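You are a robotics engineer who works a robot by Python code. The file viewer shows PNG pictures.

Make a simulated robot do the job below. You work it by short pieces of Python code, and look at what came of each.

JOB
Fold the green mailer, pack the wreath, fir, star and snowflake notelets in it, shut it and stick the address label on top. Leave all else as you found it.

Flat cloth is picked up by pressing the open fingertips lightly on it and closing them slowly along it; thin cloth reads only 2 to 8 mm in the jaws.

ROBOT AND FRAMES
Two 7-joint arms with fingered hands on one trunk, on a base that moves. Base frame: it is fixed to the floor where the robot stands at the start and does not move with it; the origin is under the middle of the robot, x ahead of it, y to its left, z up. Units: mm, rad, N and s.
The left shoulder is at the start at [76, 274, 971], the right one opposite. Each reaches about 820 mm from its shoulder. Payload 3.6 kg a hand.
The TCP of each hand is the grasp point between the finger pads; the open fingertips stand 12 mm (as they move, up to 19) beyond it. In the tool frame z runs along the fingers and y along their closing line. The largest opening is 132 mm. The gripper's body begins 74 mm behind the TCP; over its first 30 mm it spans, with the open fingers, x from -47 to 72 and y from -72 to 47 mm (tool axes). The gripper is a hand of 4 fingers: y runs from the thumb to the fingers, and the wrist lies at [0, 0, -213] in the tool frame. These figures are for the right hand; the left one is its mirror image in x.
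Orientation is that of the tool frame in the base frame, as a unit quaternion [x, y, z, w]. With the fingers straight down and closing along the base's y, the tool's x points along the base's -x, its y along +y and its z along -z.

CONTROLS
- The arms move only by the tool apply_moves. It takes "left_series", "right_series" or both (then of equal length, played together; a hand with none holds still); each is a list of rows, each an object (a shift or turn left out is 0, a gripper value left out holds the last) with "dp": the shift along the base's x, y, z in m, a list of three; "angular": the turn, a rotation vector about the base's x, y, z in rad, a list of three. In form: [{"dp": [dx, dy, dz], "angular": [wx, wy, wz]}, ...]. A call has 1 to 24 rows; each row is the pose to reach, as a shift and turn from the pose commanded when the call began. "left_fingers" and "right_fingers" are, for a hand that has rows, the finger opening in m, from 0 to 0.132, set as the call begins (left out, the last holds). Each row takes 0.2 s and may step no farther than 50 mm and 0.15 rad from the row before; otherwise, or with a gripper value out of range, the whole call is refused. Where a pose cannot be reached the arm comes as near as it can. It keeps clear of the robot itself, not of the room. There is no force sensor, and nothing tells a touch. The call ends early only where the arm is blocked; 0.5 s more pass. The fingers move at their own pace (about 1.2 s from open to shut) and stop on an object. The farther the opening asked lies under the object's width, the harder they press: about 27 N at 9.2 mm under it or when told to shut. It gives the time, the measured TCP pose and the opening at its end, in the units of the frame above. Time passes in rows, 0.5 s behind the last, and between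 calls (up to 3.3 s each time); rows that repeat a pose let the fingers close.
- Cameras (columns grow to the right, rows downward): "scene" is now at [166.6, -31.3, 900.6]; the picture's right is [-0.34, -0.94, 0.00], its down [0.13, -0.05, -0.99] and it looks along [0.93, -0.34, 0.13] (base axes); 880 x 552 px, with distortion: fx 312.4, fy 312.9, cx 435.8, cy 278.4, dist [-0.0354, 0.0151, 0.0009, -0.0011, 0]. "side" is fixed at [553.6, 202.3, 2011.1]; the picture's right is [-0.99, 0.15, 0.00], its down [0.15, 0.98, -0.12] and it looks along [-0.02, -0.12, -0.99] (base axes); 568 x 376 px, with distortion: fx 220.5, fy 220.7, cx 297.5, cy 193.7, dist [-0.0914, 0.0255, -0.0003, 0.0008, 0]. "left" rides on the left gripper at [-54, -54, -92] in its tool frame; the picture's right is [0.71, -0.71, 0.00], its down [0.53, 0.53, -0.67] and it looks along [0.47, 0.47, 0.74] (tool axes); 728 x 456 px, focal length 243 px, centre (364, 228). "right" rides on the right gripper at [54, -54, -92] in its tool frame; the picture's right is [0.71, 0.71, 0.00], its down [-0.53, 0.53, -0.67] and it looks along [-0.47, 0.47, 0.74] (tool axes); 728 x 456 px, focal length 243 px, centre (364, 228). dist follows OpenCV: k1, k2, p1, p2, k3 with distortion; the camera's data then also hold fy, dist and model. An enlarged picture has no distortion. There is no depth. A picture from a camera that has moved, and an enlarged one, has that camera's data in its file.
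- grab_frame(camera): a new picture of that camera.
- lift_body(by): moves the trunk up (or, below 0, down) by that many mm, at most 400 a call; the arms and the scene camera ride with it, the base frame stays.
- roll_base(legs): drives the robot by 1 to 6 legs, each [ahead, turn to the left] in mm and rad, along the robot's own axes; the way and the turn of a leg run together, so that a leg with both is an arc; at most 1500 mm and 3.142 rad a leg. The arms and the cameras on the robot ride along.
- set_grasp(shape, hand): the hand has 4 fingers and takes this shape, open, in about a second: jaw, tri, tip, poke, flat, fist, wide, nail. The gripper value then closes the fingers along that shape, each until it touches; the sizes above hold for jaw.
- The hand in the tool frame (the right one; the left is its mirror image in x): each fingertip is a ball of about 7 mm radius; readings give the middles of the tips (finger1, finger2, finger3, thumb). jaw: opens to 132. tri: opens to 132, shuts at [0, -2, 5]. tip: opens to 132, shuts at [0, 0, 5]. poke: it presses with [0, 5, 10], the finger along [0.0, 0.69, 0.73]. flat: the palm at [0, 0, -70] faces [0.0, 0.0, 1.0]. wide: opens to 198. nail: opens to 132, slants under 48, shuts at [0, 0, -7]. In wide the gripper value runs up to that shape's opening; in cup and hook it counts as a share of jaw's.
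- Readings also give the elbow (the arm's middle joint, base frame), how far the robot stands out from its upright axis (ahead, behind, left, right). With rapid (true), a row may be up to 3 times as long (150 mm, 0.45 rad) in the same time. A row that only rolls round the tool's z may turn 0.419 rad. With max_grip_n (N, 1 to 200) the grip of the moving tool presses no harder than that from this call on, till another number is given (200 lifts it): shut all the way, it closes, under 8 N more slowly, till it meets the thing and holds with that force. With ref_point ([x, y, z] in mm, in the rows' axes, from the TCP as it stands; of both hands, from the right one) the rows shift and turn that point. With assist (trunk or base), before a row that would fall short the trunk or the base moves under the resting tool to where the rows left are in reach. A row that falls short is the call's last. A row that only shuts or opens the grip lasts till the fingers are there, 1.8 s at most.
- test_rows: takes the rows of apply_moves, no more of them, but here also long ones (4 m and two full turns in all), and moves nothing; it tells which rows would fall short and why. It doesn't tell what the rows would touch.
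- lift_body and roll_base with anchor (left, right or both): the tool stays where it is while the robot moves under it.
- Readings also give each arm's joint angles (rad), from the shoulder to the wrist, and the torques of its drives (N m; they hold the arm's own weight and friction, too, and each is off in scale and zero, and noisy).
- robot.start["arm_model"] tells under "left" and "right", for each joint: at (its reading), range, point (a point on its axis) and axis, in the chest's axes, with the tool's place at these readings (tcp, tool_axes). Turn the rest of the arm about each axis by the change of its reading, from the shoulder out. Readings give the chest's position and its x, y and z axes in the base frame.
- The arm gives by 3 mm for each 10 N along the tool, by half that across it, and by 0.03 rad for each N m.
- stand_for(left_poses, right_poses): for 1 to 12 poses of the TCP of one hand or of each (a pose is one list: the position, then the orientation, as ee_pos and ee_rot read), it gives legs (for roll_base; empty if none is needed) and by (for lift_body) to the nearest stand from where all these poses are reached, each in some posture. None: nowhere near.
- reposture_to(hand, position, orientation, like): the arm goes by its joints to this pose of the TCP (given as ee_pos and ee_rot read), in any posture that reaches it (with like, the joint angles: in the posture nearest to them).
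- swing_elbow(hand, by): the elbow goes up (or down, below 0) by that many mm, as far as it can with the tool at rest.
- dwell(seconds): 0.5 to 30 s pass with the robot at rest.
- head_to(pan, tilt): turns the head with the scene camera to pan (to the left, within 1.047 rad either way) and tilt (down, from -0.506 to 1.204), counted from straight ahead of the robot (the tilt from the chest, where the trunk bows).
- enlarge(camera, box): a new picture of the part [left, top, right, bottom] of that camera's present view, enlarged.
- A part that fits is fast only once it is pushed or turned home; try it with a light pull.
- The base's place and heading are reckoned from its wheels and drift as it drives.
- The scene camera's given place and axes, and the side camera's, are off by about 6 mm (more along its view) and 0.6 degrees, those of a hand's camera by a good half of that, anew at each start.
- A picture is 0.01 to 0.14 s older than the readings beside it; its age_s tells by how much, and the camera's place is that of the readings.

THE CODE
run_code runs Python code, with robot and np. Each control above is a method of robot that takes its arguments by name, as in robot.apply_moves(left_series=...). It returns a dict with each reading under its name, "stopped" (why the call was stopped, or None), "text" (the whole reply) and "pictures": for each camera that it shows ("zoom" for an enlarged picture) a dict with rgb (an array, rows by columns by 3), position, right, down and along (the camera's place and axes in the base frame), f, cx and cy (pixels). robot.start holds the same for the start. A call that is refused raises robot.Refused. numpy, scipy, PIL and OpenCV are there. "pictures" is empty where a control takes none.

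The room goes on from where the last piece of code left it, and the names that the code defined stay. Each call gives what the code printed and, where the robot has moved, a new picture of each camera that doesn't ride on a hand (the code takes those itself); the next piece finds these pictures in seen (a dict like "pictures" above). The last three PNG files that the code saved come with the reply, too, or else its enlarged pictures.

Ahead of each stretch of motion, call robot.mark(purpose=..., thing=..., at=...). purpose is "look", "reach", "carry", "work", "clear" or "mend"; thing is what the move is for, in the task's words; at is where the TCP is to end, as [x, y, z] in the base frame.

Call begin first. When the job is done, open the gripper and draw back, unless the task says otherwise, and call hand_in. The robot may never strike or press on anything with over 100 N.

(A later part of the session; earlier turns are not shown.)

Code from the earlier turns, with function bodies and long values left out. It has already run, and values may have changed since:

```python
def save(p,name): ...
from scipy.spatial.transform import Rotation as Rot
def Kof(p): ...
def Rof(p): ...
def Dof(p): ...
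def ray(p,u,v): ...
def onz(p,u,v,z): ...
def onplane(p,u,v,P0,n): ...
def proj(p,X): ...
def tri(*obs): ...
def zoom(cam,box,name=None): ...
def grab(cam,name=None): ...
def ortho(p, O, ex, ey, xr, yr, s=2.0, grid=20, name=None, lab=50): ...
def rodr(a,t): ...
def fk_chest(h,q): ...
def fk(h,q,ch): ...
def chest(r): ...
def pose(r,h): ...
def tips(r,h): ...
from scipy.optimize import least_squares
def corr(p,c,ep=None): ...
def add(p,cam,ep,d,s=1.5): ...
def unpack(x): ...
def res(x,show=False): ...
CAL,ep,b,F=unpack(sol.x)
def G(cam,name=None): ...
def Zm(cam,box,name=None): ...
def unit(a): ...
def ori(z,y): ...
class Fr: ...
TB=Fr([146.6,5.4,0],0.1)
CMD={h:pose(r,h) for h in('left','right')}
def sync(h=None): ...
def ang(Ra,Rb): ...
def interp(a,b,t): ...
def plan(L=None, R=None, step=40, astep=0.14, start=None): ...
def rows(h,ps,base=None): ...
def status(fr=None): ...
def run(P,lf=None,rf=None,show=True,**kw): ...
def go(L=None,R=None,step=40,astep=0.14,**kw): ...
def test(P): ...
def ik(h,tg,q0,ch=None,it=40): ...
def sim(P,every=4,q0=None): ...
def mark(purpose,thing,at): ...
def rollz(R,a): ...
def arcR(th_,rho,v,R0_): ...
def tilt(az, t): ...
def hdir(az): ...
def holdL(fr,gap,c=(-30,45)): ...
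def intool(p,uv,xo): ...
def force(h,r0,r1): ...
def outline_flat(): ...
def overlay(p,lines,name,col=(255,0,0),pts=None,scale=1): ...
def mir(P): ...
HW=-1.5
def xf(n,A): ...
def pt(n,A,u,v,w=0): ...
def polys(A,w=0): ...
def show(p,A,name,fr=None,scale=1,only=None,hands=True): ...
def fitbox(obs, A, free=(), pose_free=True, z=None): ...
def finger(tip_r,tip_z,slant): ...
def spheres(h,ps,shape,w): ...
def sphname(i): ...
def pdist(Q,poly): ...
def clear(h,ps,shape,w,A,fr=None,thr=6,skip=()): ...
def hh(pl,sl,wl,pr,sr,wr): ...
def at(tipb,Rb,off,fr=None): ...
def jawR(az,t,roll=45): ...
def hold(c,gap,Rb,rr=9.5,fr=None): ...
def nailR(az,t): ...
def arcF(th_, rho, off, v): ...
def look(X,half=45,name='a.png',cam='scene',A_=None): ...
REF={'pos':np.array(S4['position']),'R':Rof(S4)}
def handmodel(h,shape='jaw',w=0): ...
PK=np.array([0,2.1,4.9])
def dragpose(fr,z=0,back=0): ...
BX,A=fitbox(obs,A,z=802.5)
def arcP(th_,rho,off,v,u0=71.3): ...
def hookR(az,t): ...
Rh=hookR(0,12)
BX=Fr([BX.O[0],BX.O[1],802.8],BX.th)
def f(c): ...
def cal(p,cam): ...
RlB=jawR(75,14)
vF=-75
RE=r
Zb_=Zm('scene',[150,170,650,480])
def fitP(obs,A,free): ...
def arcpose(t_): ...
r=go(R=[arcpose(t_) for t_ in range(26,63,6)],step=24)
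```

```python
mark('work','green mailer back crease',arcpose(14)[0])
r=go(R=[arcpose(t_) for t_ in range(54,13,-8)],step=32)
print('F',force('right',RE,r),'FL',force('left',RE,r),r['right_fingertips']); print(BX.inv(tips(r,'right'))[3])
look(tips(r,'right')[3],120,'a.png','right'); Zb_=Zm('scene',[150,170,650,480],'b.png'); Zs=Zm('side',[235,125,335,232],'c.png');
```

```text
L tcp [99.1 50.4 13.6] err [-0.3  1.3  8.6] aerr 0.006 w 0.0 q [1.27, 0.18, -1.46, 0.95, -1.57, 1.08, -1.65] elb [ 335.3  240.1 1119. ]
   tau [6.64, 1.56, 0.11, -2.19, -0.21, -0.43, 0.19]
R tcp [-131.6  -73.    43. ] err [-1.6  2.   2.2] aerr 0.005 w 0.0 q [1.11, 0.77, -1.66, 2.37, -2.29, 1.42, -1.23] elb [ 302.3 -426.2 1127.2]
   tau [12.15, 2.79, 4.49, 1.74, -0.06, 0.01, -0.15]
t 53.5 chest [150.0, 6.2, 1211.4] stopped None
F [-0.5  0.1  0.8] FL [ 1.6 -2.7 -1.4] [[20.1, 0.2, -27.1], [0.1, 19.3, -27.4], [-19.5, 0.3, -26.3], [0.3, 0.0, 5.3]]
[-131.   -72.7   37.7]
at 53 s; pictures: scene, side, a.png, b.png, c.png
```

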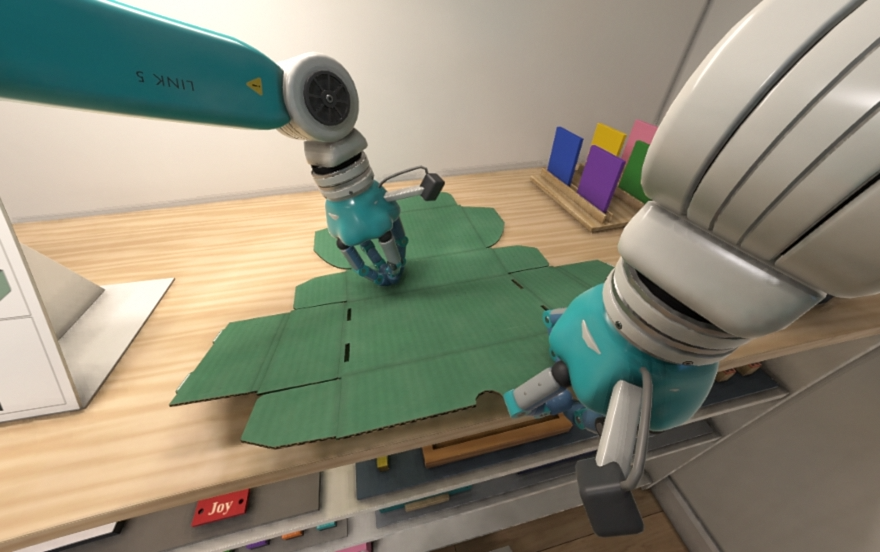

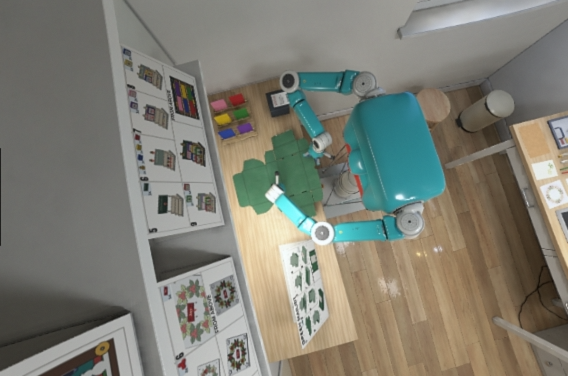

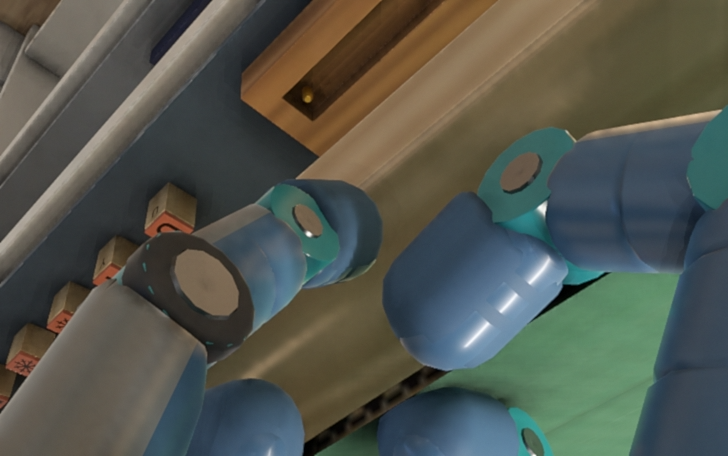

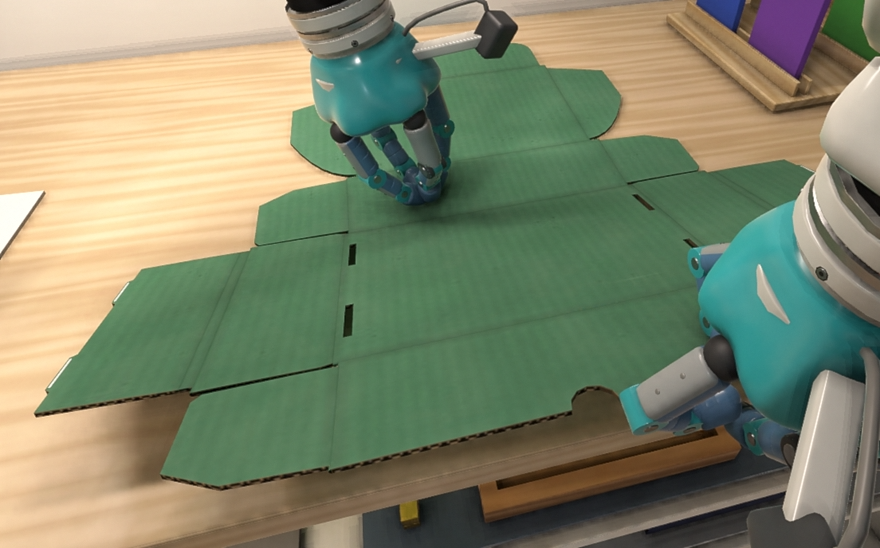

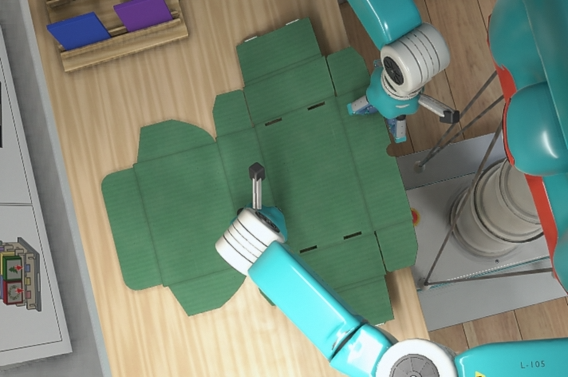

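```python
# carry the camera fix over as a mount correction
Rr_=REF['R']; fx=REF['fix']; CAL['scene2']=np.r_[Rr_@(fx['position']-REF['pos']),Rot.from_matrix(Rr_@Rof(fx).T).as_rotvec()]
print(np.round(CAL['scene2'],4).tolist())
def cal(p,cam):
    if cam=='scene': return corr(p,CAL['scene2'])
    q=corr(p,CAL[cam]); q['position']=q['position']-[0,0,1.8]; return q
Zb_=Zm('scene',[150,170,650,480]); Zs=Zm('side',[235,125,335,232])
def fitP(obs,A,free):
    def f(x):
        a=dict(A); a.update(zip(free,x[4:])); Q=rodr([0,1,0],np.radians(x[3])); h0=np.array([71.3,0,HW]); a['B']=x[3]; fr=Fr([x[0],x[1],BX.O[2]],x[2])
        return np.r_[np.ravel([(proj(p,fr(Q@(pt(n,a,*X)-h0)+h0))-uv)*np.linalg.norm(p['position']-BX.O)/p['f'] for p,uv,n,X in obs]),x[4:]*0.01]
    s=least_squares(f,np.r_[BX.O[:2],BX.th,15,np.zeros(len(free))]); fr=Fr([s.x[0],s.x[1],BX.O[2]],s.x[2]); print(BX.inv(fr.O),np.degrees(fr.th-BX.th),s.x[3:],free,s.fun[:2*len(obs)]); return fr,s.x[3:]
fr,x=fitP([(Zb_,(348,320),'base',(-37.8,106.5,0)),(Zb_,(352,254),'base',(37.8,106.5,0)),(Zb_,(643,202),'base',(37.8,-106.5,0)),(Zb_,(329,468),'F',(-136,110,0)),(Zb_,(35,413),'iL',(-65,247.4,0)),(Zb_,(141,269),'iL',(65,247.4,0)),(Zb_,(189,394),'oL',(-72,178.7,0)),(Zb_,(161,474),'eFL',(-117.9,176.7,0)),(Zb_,(571,409),'F',(-136,10,0)),(Zb_,(258,206),'eBL',(117.9,176.7,0)),(Zb_,(677,139),'eBR',(117.9,-176.7,0)),(Zs,(188,316),'dL',(248,157,0)),(Zs,(141,127),'dR',(248,-157,0)),(Zs,(307,19),'iR',(-65,-247.4,0)),(Zs,(317,106),'base',(-37.8,-106.5,0)),(Zs,(352,235),'base',(-37.8,106.5,0))],A,['F','oL','iL','eFL'])
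Q=rodr([0,1,0],np.radians(x[0])); h0=np.array([71.3,0,HW])
print('edge',Q@(pt('F',{'F':x[1]},-136,-75,0)-h0)+h0); C,rad=spheres('right',pose(r,'right'),'poke',0); print(fr.inv(C[[8,11,20,23,32,35,44,47]]))
```

```text
[4.3165, 0.5691, 4.9805, -0.0099, -0.0084, 0.003]
[ 1.8 -1.9  0. ] 0.5440745611288609 [17.9  2.7  0.6  0.9 -0.7] ['F', 'oL', 'iL', 'eFL'] [-0.   0.7 -0.   0.1 -0.3  0.5 -0.6  0.  -0.1  0.1  0.1 -0.1  0.6 -0.2 -0.4  0.2  1.1  0.1  0.8 -0.1 -0.   0.7 -0.2  0.  -0.7  1.2  1.7 -2.4 -2.1  0.9 -0.4
  1.5]
edge [-124.5  -75.    66.4]
[[-135.9  -33.8   62.8]
 [-136.8  -51.8   68.8]
 [-100.6  -70.2   67. ]
 [-119.1  -70.    70.9]
 [-136.7 -105.8   62.9]
 [-137.2  -87.8   68.8]
 [-146.   -69.7   50.7]
 [-131.4  -69.9   38.3]]
at 53 s; pictures: 186_zoom.png, 187_zoom.png
```

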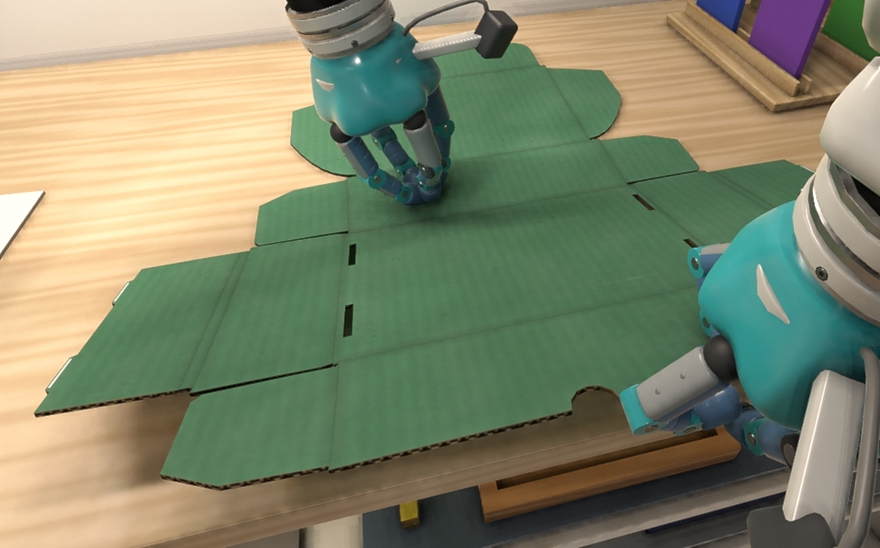

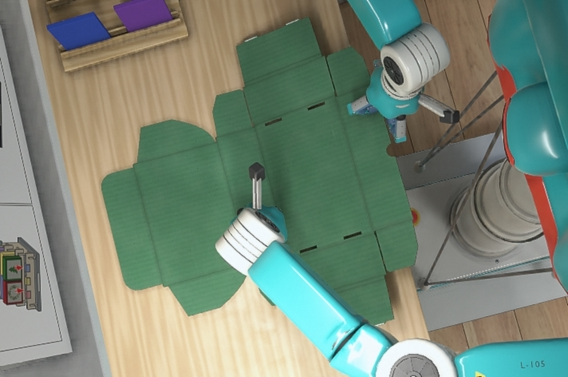

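```python
BX=fr
RlH=jawR(85,27)
Lw=[hold((92,50),28,RlB,6.5),hold((5,72),40,RlH,6.5),hold((5,72),-8,RlH,6.5)]
Rw=[None,None,at([-134,vF,-19],Rh,PK)]
mark('work','green mailer base',Lw[-1][0])
r=go(L=Lw,R=Rw,step=[18,25,10]); RF=r
Zb_=Zm('scene',[150,120,700,520],'b.png'); Zs=Zm('side',[235,125,335,232],'c.png'); look(tips(r,'right')[3],120,'a.png','right');
```

```text
L tcp [ 4.7 76.4 13.4] err [-0.5  2.2  7.9] aerr 0.006 w 0.0 q [1.12, 0.51, -1.49, 1.61, -1.82, 0.82, -1.12] elb [ 320.   352.8 1103.3]
   tau [6.24, 3.01, 0.08, -2.92, -0.48, 0.15, 0.17]
R tcp [-136.3  -73.7  -13.1] err [0.8 1.3 1.5] aerr 0.008 w 0.0 q [0.99, 0.72, -1.77, 2.28, -2.56, 1.4, -1.2] elb [ 284.5 -426.2 1089. ]
   tau [11.24, 2.97, 3.99, 2.07, -0.28, 0.04, -0.16]
t 57.2 chest [149.9, 6.3, 1211.4] stopped None
at 57 s; pictures: scene, side, b.png, c.png, a.png
```

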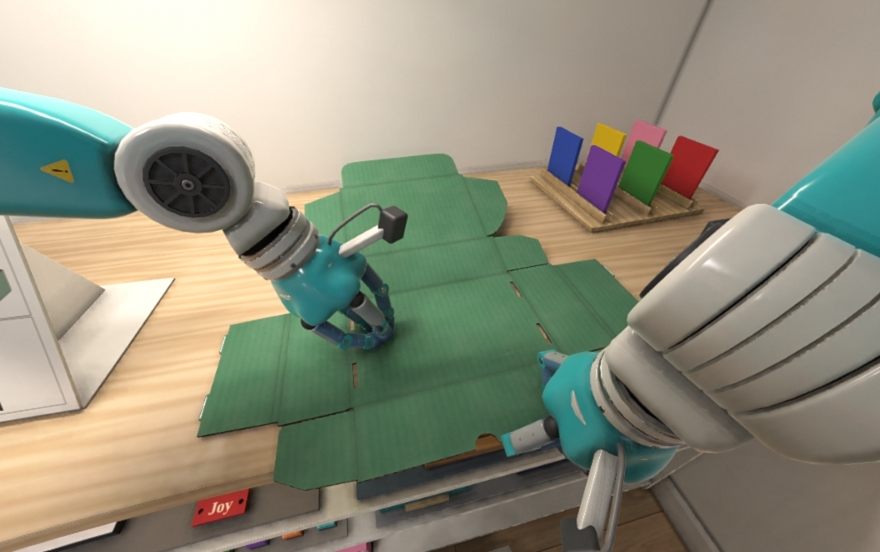

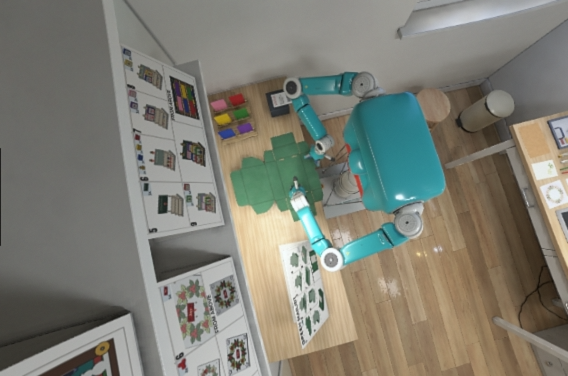

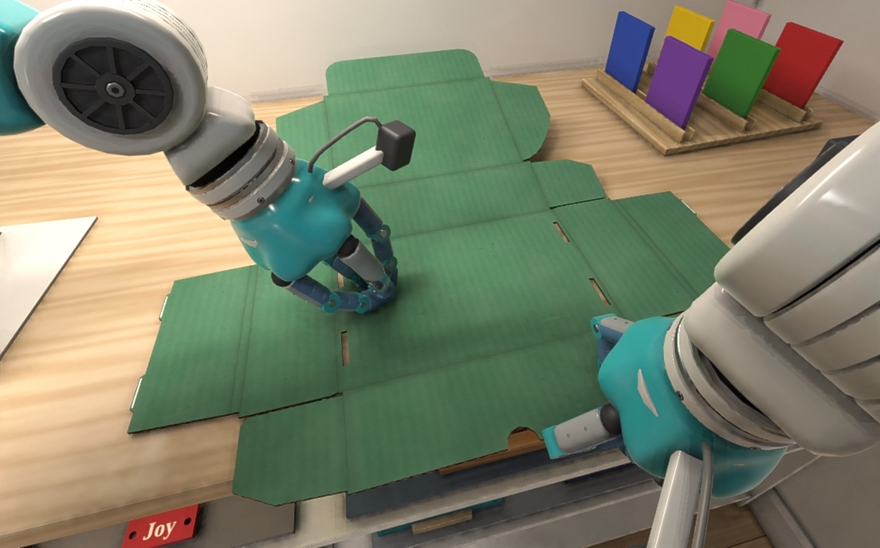

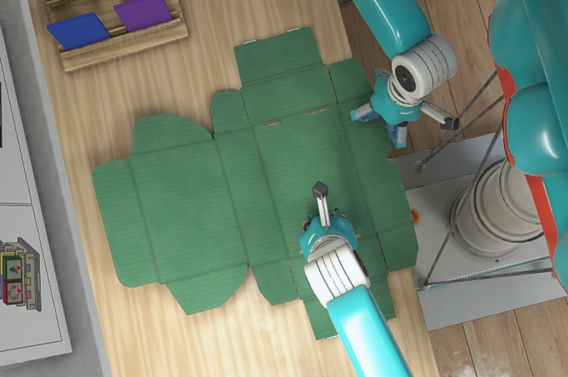

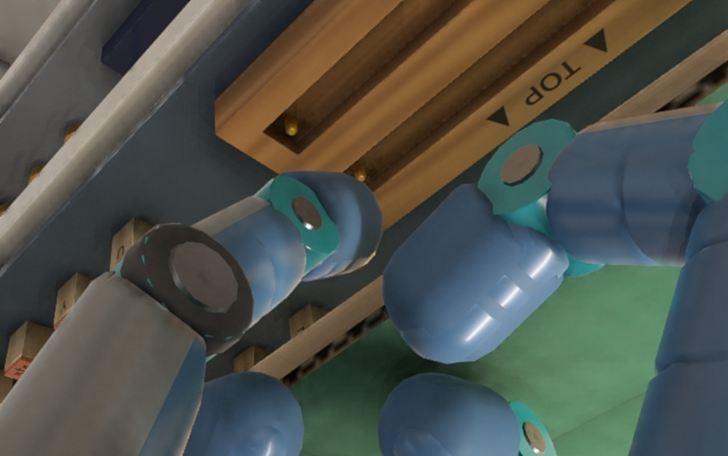

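```python
obs=[(Zb_,(345,348),'base',(-37.8,106.5,0)),(Zb_,(599,291),'base',(-37.8,-106.5,0)),(Zb_,(561,232),'base',(37.8,-106.5,0)),(Zb_,(128,431),'iL',(-65,247.4,0)),(Zb_,(175,281),'iL',(65,247.4,0)),(Zb_,(670,192),'iR',(65,-247.4,0)),(Zb_,(346,490),'F',(-136,110,0)),(Zb_,(590,165),'eBR',(117.9,-176.7,0)),(Zb_,(535,86),'dR',(248,-157,0)),(Zb_,(276,118),'dL',(248,157,0)),(Zb_,(531,161),'B',(136.3,-110,0)),(Zs,(187,316),'dL',(248,157,0)),(Zs,(137,116),'dR',(248,-157,0)),(Zs,(234,48),'iR',(65,-247.4,0)),(Zs,(307,27),'iR',(-65,-247.4,0))]
BX,A=fitbox(obs,{'B':20},['B','lid','F'])
print(TB.inv(BX.O),np.degrees(BX.th-0.1)); print(pt('dR',A,197,-157),pt('tuck',A,333,0),pt('B',A,136,-110))
```

```text
res [-0.5 -0.5  0.1  0.4 -0.1 -0.1 -0.3  0.7 -0.3  0.4  0.   0.4  0.1 -0.   1.1  0.4  1.7 -0.7 -0.2 -1.2 -0.8  0.2 -0.1 -2.  -3.   3.4 -2.  -0.6  3.6 -0.6] shift [ 2.9 -1.1  0. ] dth 0.65 deg {'B': 18.0, 'lid': 1.4, 'F': 5.0}
[392.9 -83.1 802.8] 1.8781434660253284
[ 189.9 -157.    40.2] [318.2   0.   85.3] [ 132.4 -110.    19.9]
at 57 s; pictures: none, as the robot has not moved
```

```python
RlF=jawR(45,33); vF=-50
def fpose(t_): return at(arcF(t_,62-min(t_,60)/60*7,11.5-min(t_,60)/60*2.5,vF),hookR(0,12-min(t_,60)/60*6),PK)
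Lh=hold((8,60),-13,RlF,6.5)
angs=[0,10,22,35,50,65,80,95,110,125,140]
Lw=[Lh]+[None]*len(angs); Rw=[at([-134,vF,-17],Rh,PK)]+[fpose(t_) for t_ in angs]
P=plan(L=Lw,R=Rw,step=[8]+[17]*len(angs)); sim(P,5); test(P)
for t_ in angs[::2]:
    a=dict(A,F=t_); print(t_,hh(Lh,'jaw',0,fpose(t_),'poke',0),clear('right',fpose(t_),'poke',0,a,skip=['table']),clear('left',Lh,'jaw',0,a,skip=['table','base']))
```

```text
l 0 tcp [395.1 -10.4 807.4] e 0.0 [1.12, 0.46, -1.49, 1.49, -1.65, 0.82, -1.41] elb [ 320.3  341.  1097.7] wr [416.3  88.  995. ]
l 5 tcp [400.8 -20.9 803.5] e 0.0 [1.12, 0.27, -1.4, 1.07, -1.3, 1.14, -2.3] elb [ 320.6  282.8 1084.4] wr [480.   63.9 982.1]
l 10 tcp [400.8 -20.9 803.5] e 0.0 [1.12, 0.27, -1.4, 1.07, -1.3, 1.14, -2.3] elb [ 320.6  282.8 1084.4] wr [480.   63.9 982.1]
l 15 tcp [400.8 -20.9 803.5] e 0.0 [1.12, 0.27, -1.4, 1.07, -1.3, 1.14, -2.3] elb [ 320.6  282.8 1084.4] wr [480.   63.9 982.1]
r 0 tcp [ 255.2 -155.5  788.6] e 0.0 [0.99, 0.71, -1.77, 2.27, -2.56, 1.39, -1.2] elb [ 285.4 -421.2 1087.7] wr [ 211.  -156.6  996.8]
r 5 tcp [ 258.3 -137.5  794.2] e 0.0 [1.01, 0.65, -1.75, 2.25, -2.52, 1.42, -1.2] elb [ 293.1 -404.8 1085.7] wr [ 214.1 -139.  1002.4]
r 10 tcp [ 289.3 -136.5  852. ] e 0.0 [1.16, 0.74, -1.6, 2.26, -2.18, 1.38, -1.33] elb [ 311.  -413.6 1138.3] wr [ 267.2 -137.3 1063.7]
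r 15 tcp [ 357.  -134.3  848.2] e 0.0 [1.2, 0.73, -1.56, 2.04, -2.07, 1.29, -1.54] elb [ 316.8 -409.3 1151. ] wr [ 334.9 -135.  1060. ]
every row is in reach
left fingertips at the last pose, as now bent (base frame): [[546.0, 18.0, 803.0], [549.0, 24.0, 800.0], [543.0, 27.0, 799.0], [541.0, 23.0, 803.0]]
right fingertips at the last pose, as now bent (base frame): [[509.0, -73.0, 877.0], [531.0, -90.0, 879.0], [514.0, -112.0, 877.0], [515.0, -92.0, 845.0]]
0 cam-b 127 ['F:th10 -1'] []
22 cam-f24 114 ['F:th10 -0'] []
50 cam-f24 95 ['F:th11 1'] []
80 cam-f14 78 ['F:th11 0'] []
110 cam-f14 54 ['F:th11 0'] []
140 cam-f13 40 ['F:th11 -0'] []
at 57 s; pictures: scene, side
```

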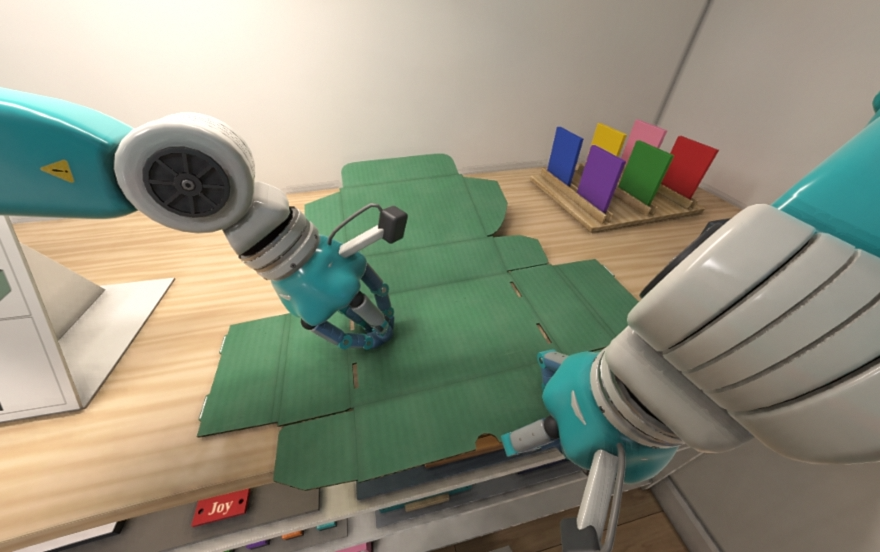

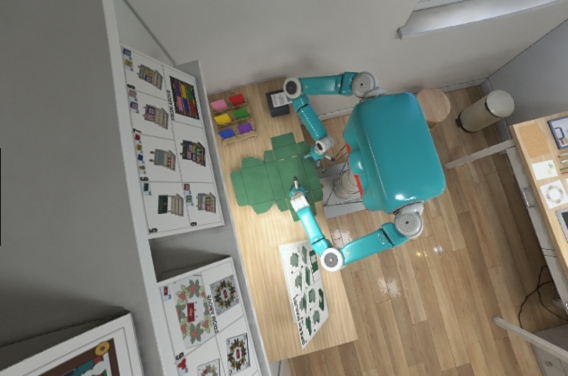

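```python
mark('work','green mailer front wall',fpose(140)[0])
r=go(L=Lw[:9],R=Rw[:9],step=[8]+[17]*8); RG=r
look(tips(r,'right')[3],150,'a.png','right'); Zb_=Zm('scene',[150,120,700,520]); show(Zb_,dict(A,F=95),'b.png'); Zs=Zm('side',[235,125,335,232],'c.png');
```

```text
L tcp [ 9.5 62.1 13.7] err [-0.5  0.2 13. ] aerr 0.004 w 0.0 q [1.13, 0.3, -1.38, 1.12, -1.31, 1.15, -2.27] elb [ 323.7  287.6 1087.9]
   tau [4.18, 2.5, -2.72, -3.96, -2.17, -1.19, 0.17]
R tcp [-77.7 -49.   60.4] err [0.4 1.  1.7] aerr 0.007 w 0.0 q [1.2, 0.74, -1.56, 2.2, -2.1, 1.37, -1.41] elb [ 318.2 -414.1 1150.8]
   tau [13.25, 3.49, 5.54, 1.46, -0.24, 0.08, -0.06]
t 60.4 chest [149.8, 5.6, 1212.1] stopped None
at 60 s; pictures: scene, side, a.png, b.png, c.png
```

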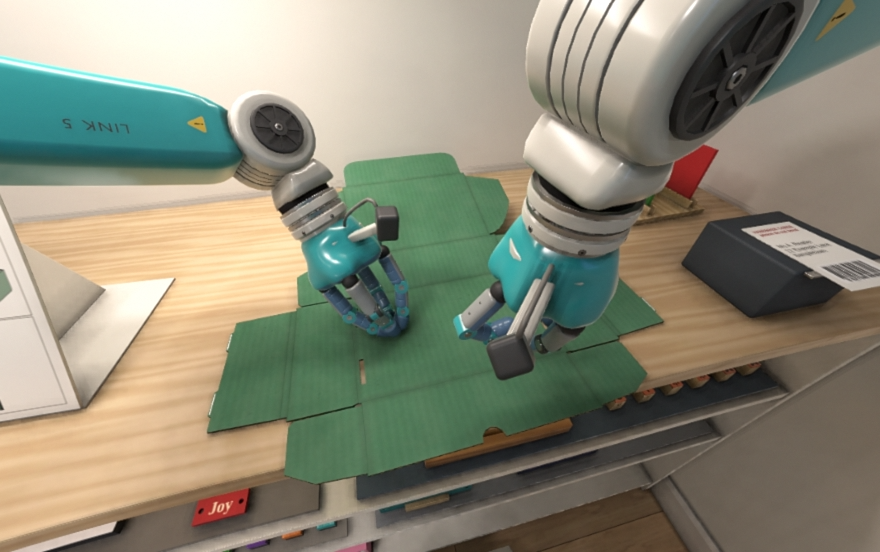

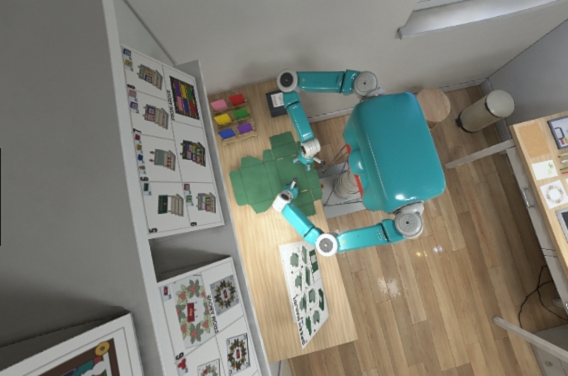

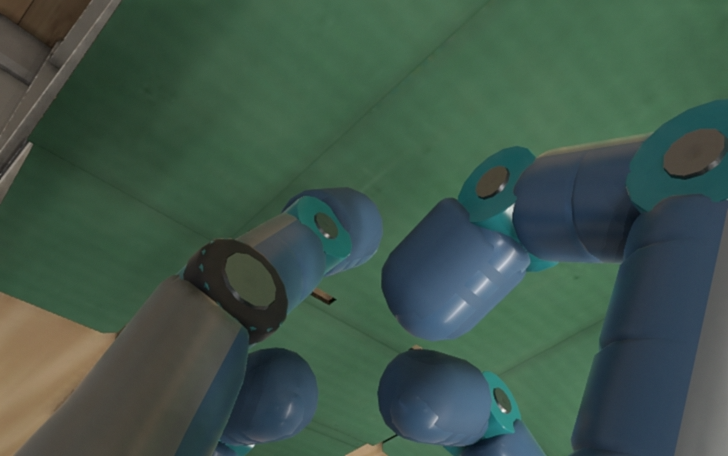

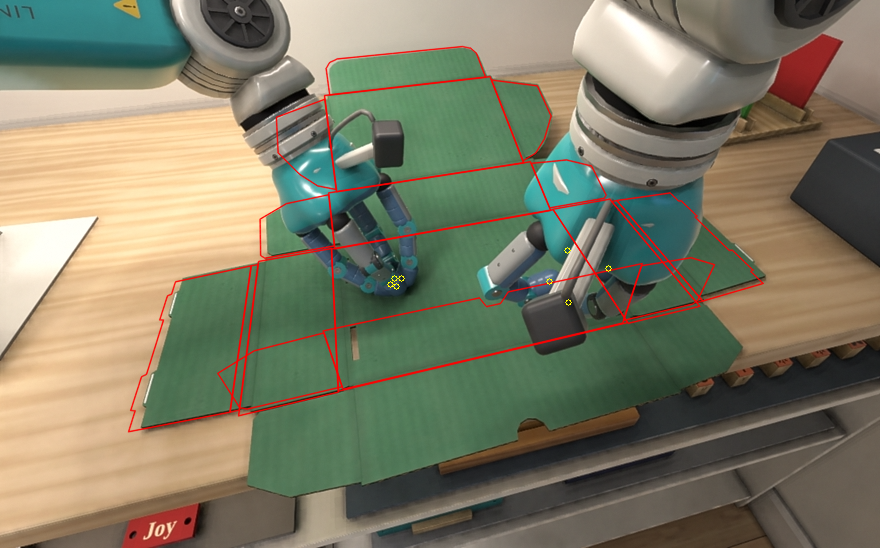

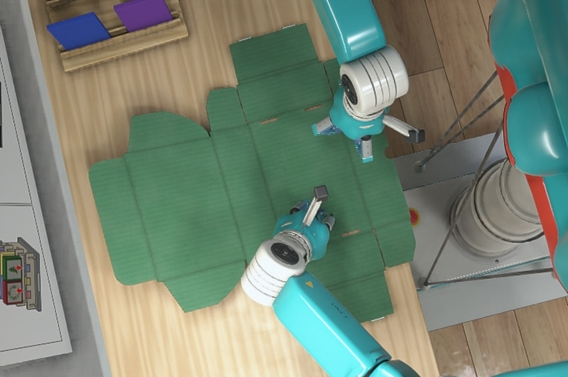

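```python
obs=[(Zb_,(355,343),'base',(-37.8,106.5,0)),(Zb_,(141,426),'iL',(-65,247.4,0)),(Zb_,(183,277),'iL',(65,247.4,0)),(Zb_,(766,277),'iR',(-65,-247.4,0)),(Zb_,(360,483),'F',(-136,110,0)),(Zb_,(248,485),'eFL',(-117.9,176.7,0)),(Zb_,(741,344),'eFR',(-117.9,-176.7,0)),(Zb_,(517,432),'F',(-136,10,0)),(Zb_,(535,84),'dR',(248,-157,0)),(Zs,(185,312),'dL',(248,157,0)),(Zs,(134,115),'dR',(248,-157,0)),(Zs,(230,44),'iR',(65,-247.4,0)),(Zs,(305,24),'iR',(-65,-247.4,0))]
BX,A=fitbox(obs,A,['B','F']); print(TB.inv(BX.O),np.degrees(BX.th-0.1),TB.inv(BX(-136,-45,0)))
print(r['right_fingertips'])
PK=np.array([0,0,5.5]); vF=-42
def fpose(t_): return at(arcF(t_,np.interp(t_,[0,10,25],[58,55,52]),np.interp(t_,[0,10,25],[13,11.5,9]),vF),hookR(0,np.interp(t_,[0,40,100],[22,20,6])),PK)
Rw=[at([-148,vF,32],hookR(0,14),PK),at([-150,vF,-12],hookR(0,22),PK),at([-131,vF,-11],hookR(0,22),PK)]
P=plan(R=Rw+[fpose(t_) for t_ in (8,16,25,35)],step=[25,15,10,10,10,10,12]); sim(P,3); test(P)
for p_ in P['right']: print(clear('right',p_,'poke',0,A,skip=['table']),end='')
```

```text
res [-1.  -0.6  0.1  0.5  0.   1.7 -0.9 -0.3  0.2 -0.6 -2.9 -2.6  2.6  1.4  1.8  4.2  3.5 -0.6 -0.2  0.  -4.   1.6 -2.2  1.5 -0.2 -1.1] shift [ 3.2 -6.8  0. ] dth 0.48 deg {'B': 18.0, 'F': 3.4}
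[396.4 -89.8 802.8] 2.3628783271764617 [ 262.4 -140.4  802.8]
[[20.1, 0.2, -27.1], [0.1, 19.3, -27.4], [-19.5, 0.3, -26.3], [-0.3, 0.3, 6.1]]
r 0 tcp [ 294.  -136.4  854.4] e 0.0 [1.16, 0.73, -1.61, 2.27, -2.23, 1.4, -1.31] elb [ 311.2 -413.2 1138.6] wr [ 262.  -137.6 1064.9]
r 3 tcp [ 248.  -138.   825.4] e 0.0 [1.04, 0.64, -1.76, 2.37, -2.59, 1.55, -1.11] elb [ 299.  -399.9 1092.9] wr [ 187.1 -140.5 1029.4]
r 6 tcp [ 255.7 -137.7  796.4] e 0.0 [0.99, 0.61, -1.84, 2.3, -2.77, 1.54, -1.08] elb [ 290.4 -394.9 1073. ] wr [ 176.1 -141.   993.8]
r 9 tcp [ 270.3 -137.   811.2] e 0.2 [1.04, 0.63, -1.8, 2.31, -2.69, 1.52, -1.11] elb [ 297.7 -398.4 1089.1] wr [ 193.3 -140.3 1009.7]
r 11 tcp [ 277.3 -136.8  828.9] e 0.0 [1.08, 0.66, -1.76, 2.34, -2.61, 1.52, -1.13] elb [ 303.5 -401.1 1103.6] wr [ 203.7 -139.8 1028.7]
every row is in reach
right fingertips at the last pose, as now bent (base frame): [[423.0, -84.0, 856.0], [444.0, -102.0, 863.0], [429.0, -123.0, 856.0], [438.0, -103.0, 826.0]]
[][][][]['F:th11 4'][]['F:th11 4']['F:th9 -1']['F:th9 -6']['F:th11 -6']['F:th11 3'][]
at 60 s; pictures: scene, side
```

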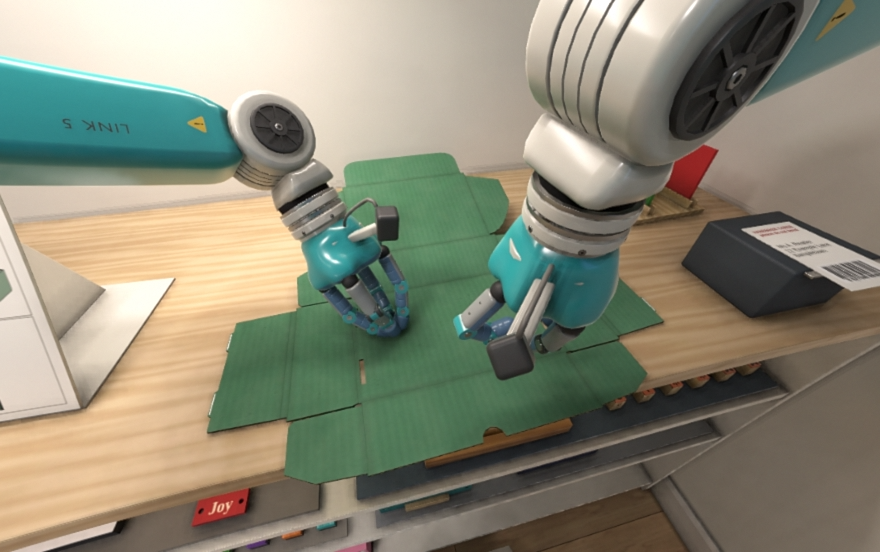

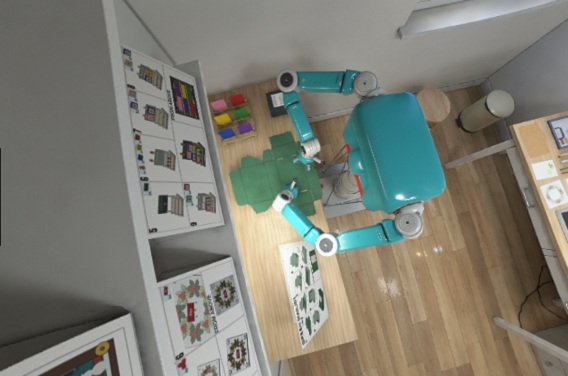

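```python
mark('mend','green mailer front wall',Rw[2][0])
r=go(R=Rw[:2],step=[25,15])
Hc=G('right'); show(Hc,A,'a.png',scale=1.6,only=['F','base','eFR','oR'])
Zb_=Zm('scene',[260,330,660,520]); show(Zb_,A,'b.png')
```

```text
L tcp [ 6.9 68.8 13.7] err [-0.4  0.1 13. ] aerr 0.006 w 0.0 q [1.13, 0.3, -1.38, 1.12, -1.31, 1.15, -2.27] elb [ 323.7  287.6 1087.9]
   tau [4.2, 2.71, -2.71, -3.85, -2.13, -1.17, 0.19]
R tcp [-152.5  -41.5   -3.5] err [-0.5  0.5  3.4] aerr 0.009 w 0.0 q [0.98, 0.59, -1.85, 2.32, -2.77, 1.59, -1.06] elb [ 291.5 -393.7 1069.4]
   tau [10.59, 1.84, 3.76, 2.17, -0.41, 0.12, -0.06]
t 62.0 chest [149.8, 5.7, 1212.1] stopped None
at 62 s; pictures: scene, side, a.png, b.png
```

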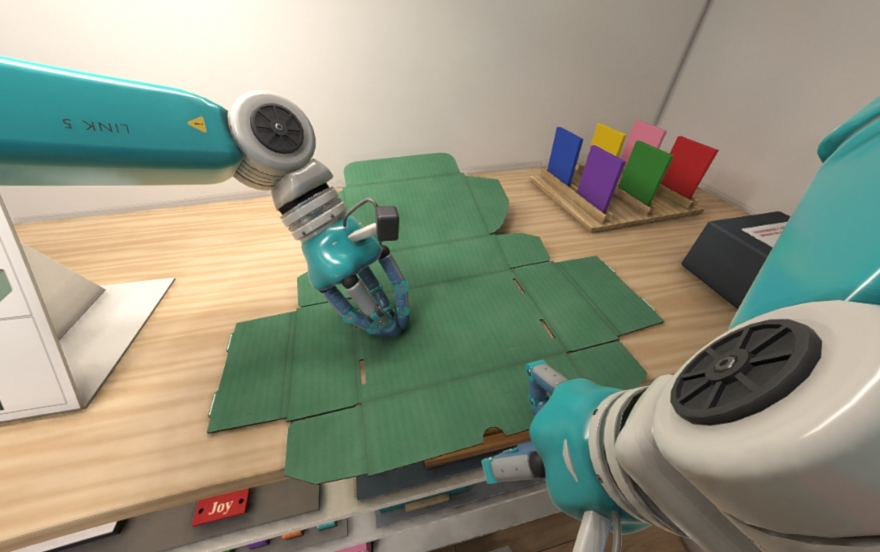

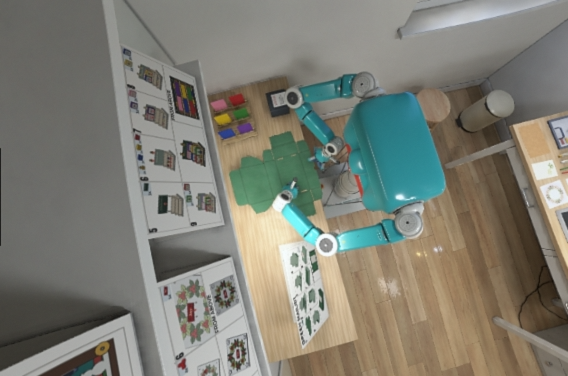

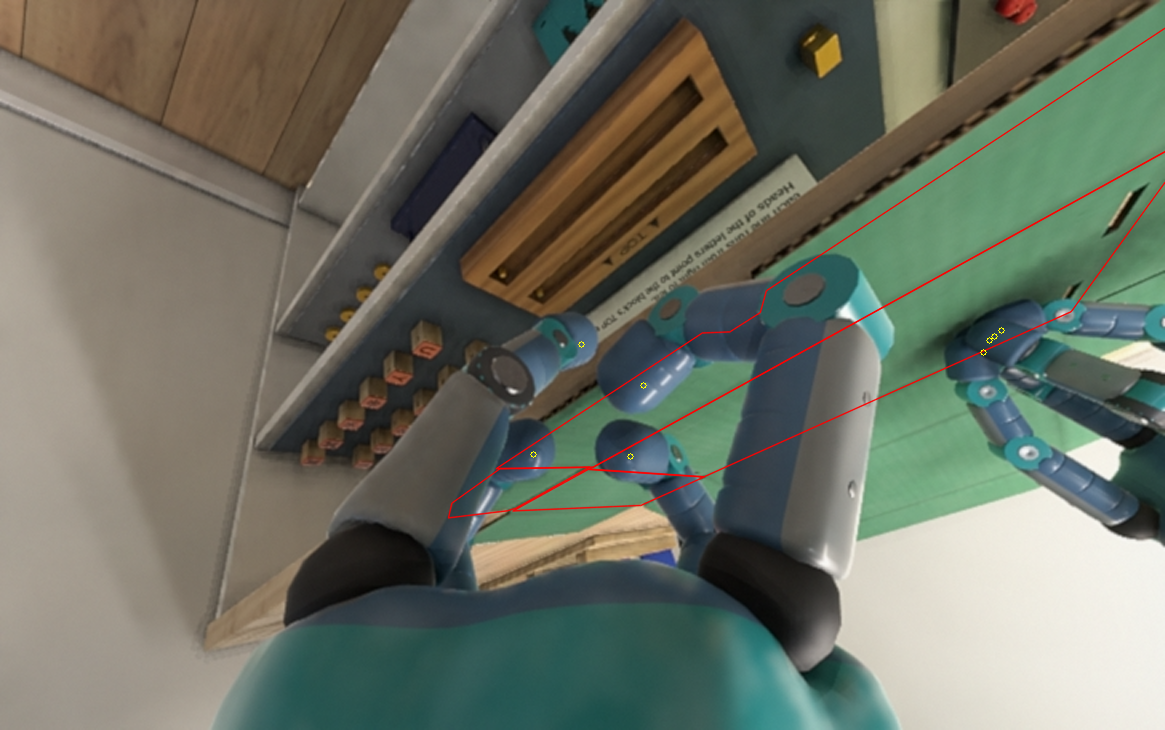

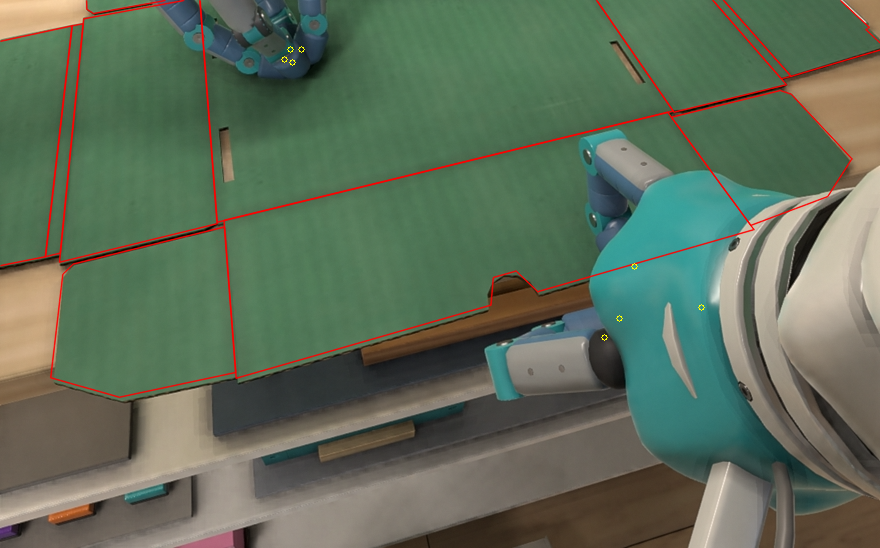

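```python
A['F']=0
CMD['right']=(CMD['right'][0]+BX.R@[-0.5,1,2],CMD['right'][1]); CMD['left']=(CMD['left'][0]+BX.R@[-0.4,1.3,0.5],CMD['left'][1])
mark('work','green mailer front wall',fpose(140)[0])
r=go(R=[at([-131,vF,-14],hookR(0,22),PK)]+[fpose(t_) for t_ in (8,16,25,35)],step=[10,10,10,10,12])
print(r['right_fingertips'])
Hc=G('right'); show(Hc,dict(A,F=35),'a.png',scale=1.6,only=['F','base','eFR','oR'])
Zb_=Zm('scene',[200,250,660,520]); show(Zb_,dict(A,F=35),'b.png')
```

```text
L tcp [ 7.2 68.4 13.7] err [ 0.4 -1.6 12.5] aerr 0.005 w 0.0 q [1.13, 0.3, -1.37, 1.12, -1.31, 1.15, -2.27] elb [ 323.7  287.6 1087.9]
   tau [4.05, 2.86, -2.92, -3.84, -2.14, -0.91, 0.2]
R tcp [-121.4  -43.    25.8] err [-0.5 -1.  -0.3] aerr 0.004 w 0.0 q [1.08, 0.65, -1.76, 2.34, -2.62, 1.53, -1.12] elb [ 305.3 -400.4 1103.7]
   tau [13.94, 3.05, 6.19, 2.62, -1.2, 0.22, -0.04]
t 63.6 chest [149.9, 5.4, 1212.1] stopped None
[[20.1, 0.2, -27.1], [0.1, 19.3, -27.4], [-19.5, 0.3, -26.3], [-0.4, -4.4, 6.3]]
at 64 s; pictures: scene, side, a.png, b.png
```

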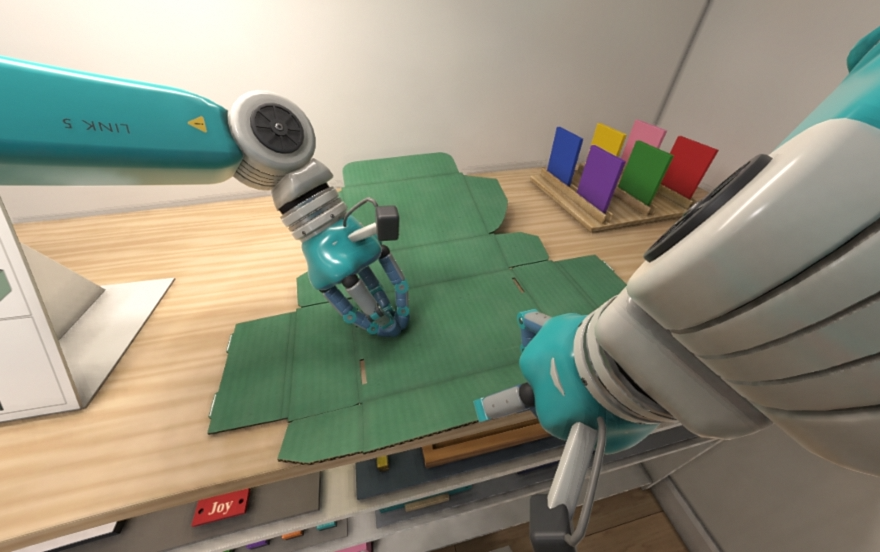

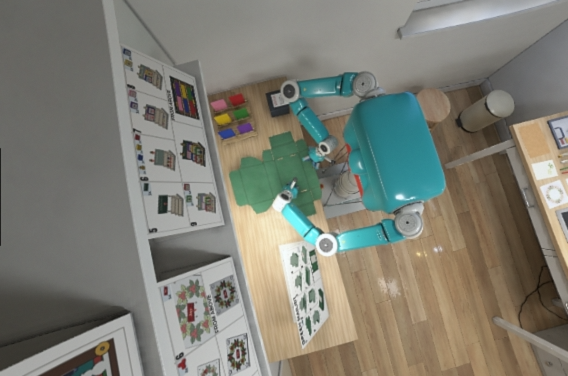

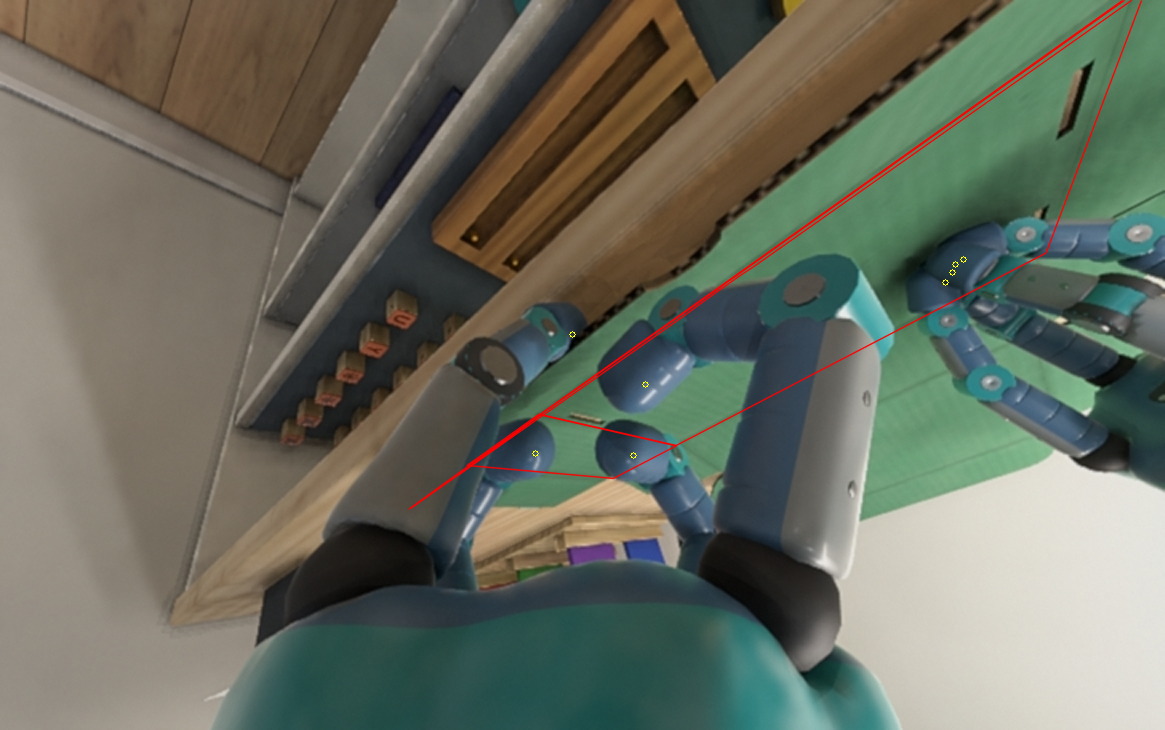

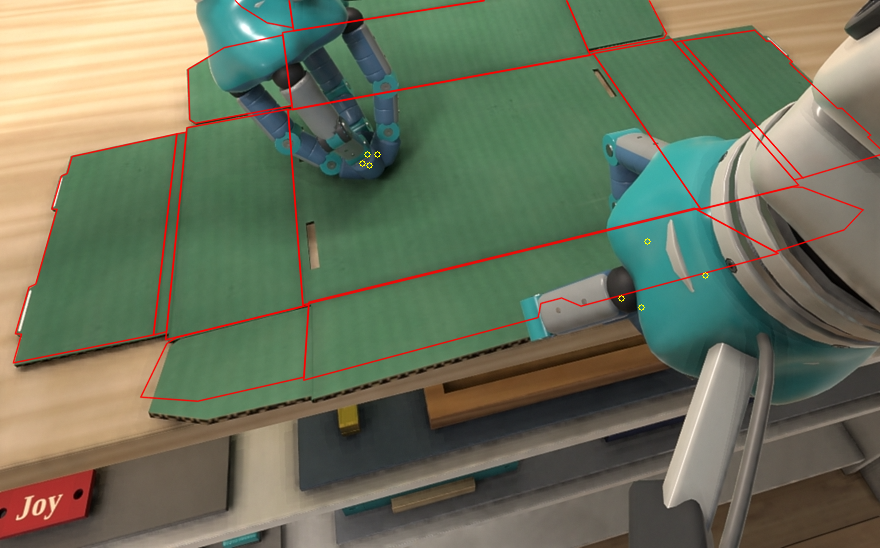

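```python
PKd=np.array([0,-5,6.])
def fpose(t_): return at(arcF(t_,np.interp(t_,[35,50],[52,50]),7,vF),hookR(0,np.interp(t_,[0,40,100],[22,20,6])),PKd)
r=go(R=[fpose(t_) for t_ in (45,58,72,86,100)],step=15)
print(r['right_fingertips'],BX.inv(tips(r,'right')[3]))
Hc=G('right'); show(Hc,dict(A,F=100),'a.png',scale=1.6,only=['F','base','eFR','oR'])
Zb_=Zm('scene',[170,200,690,520]); show(Zb_,dict(A,F=100),'b.png'); Zs=Zm('side',[255,125,335,232]); show(Zs,dict(A,F=100),'c.png',scale=1.5)
```

```text
L tcp [ 9.1 67.6 12.1] err [ 2.3 -2.4 10.9] aerr 0.008 w 0.0 q [1.13, 0.3, -1.37, 1.12, -1.31, 1.15, -2.27] elb [ 321.9  288.2 1087.9]
   tau [3.46, 3.04, -3.63, -3.49, -1.96, -0.02, 0.16]
R tcp [-66.  -43.4  54.7] err [-0.9 -1.4 -0.7] aerr 0.006 w 0.0 q [1.23, 0.75, -1.59, 2.14, -2.08, 1.31, -1.46] elb [ 321.  -411.1 1160.7]
   tau [17.32, 5.03, 7.93, -0.18, -1.34, 0.07, -0.15]
t 65.3 chest [150.0, 5.3, 1212.1] stopped None
[[20.1, 0.2, -27.1], [0.1, 19.3, -27.4], [-19.5, 0.3, -26.3], [0.1, 1.0, 4.6]] [-64.6 -43.4  50.2]
at 65 s; pictures: scene, side, a.png, b.png, c.png
```

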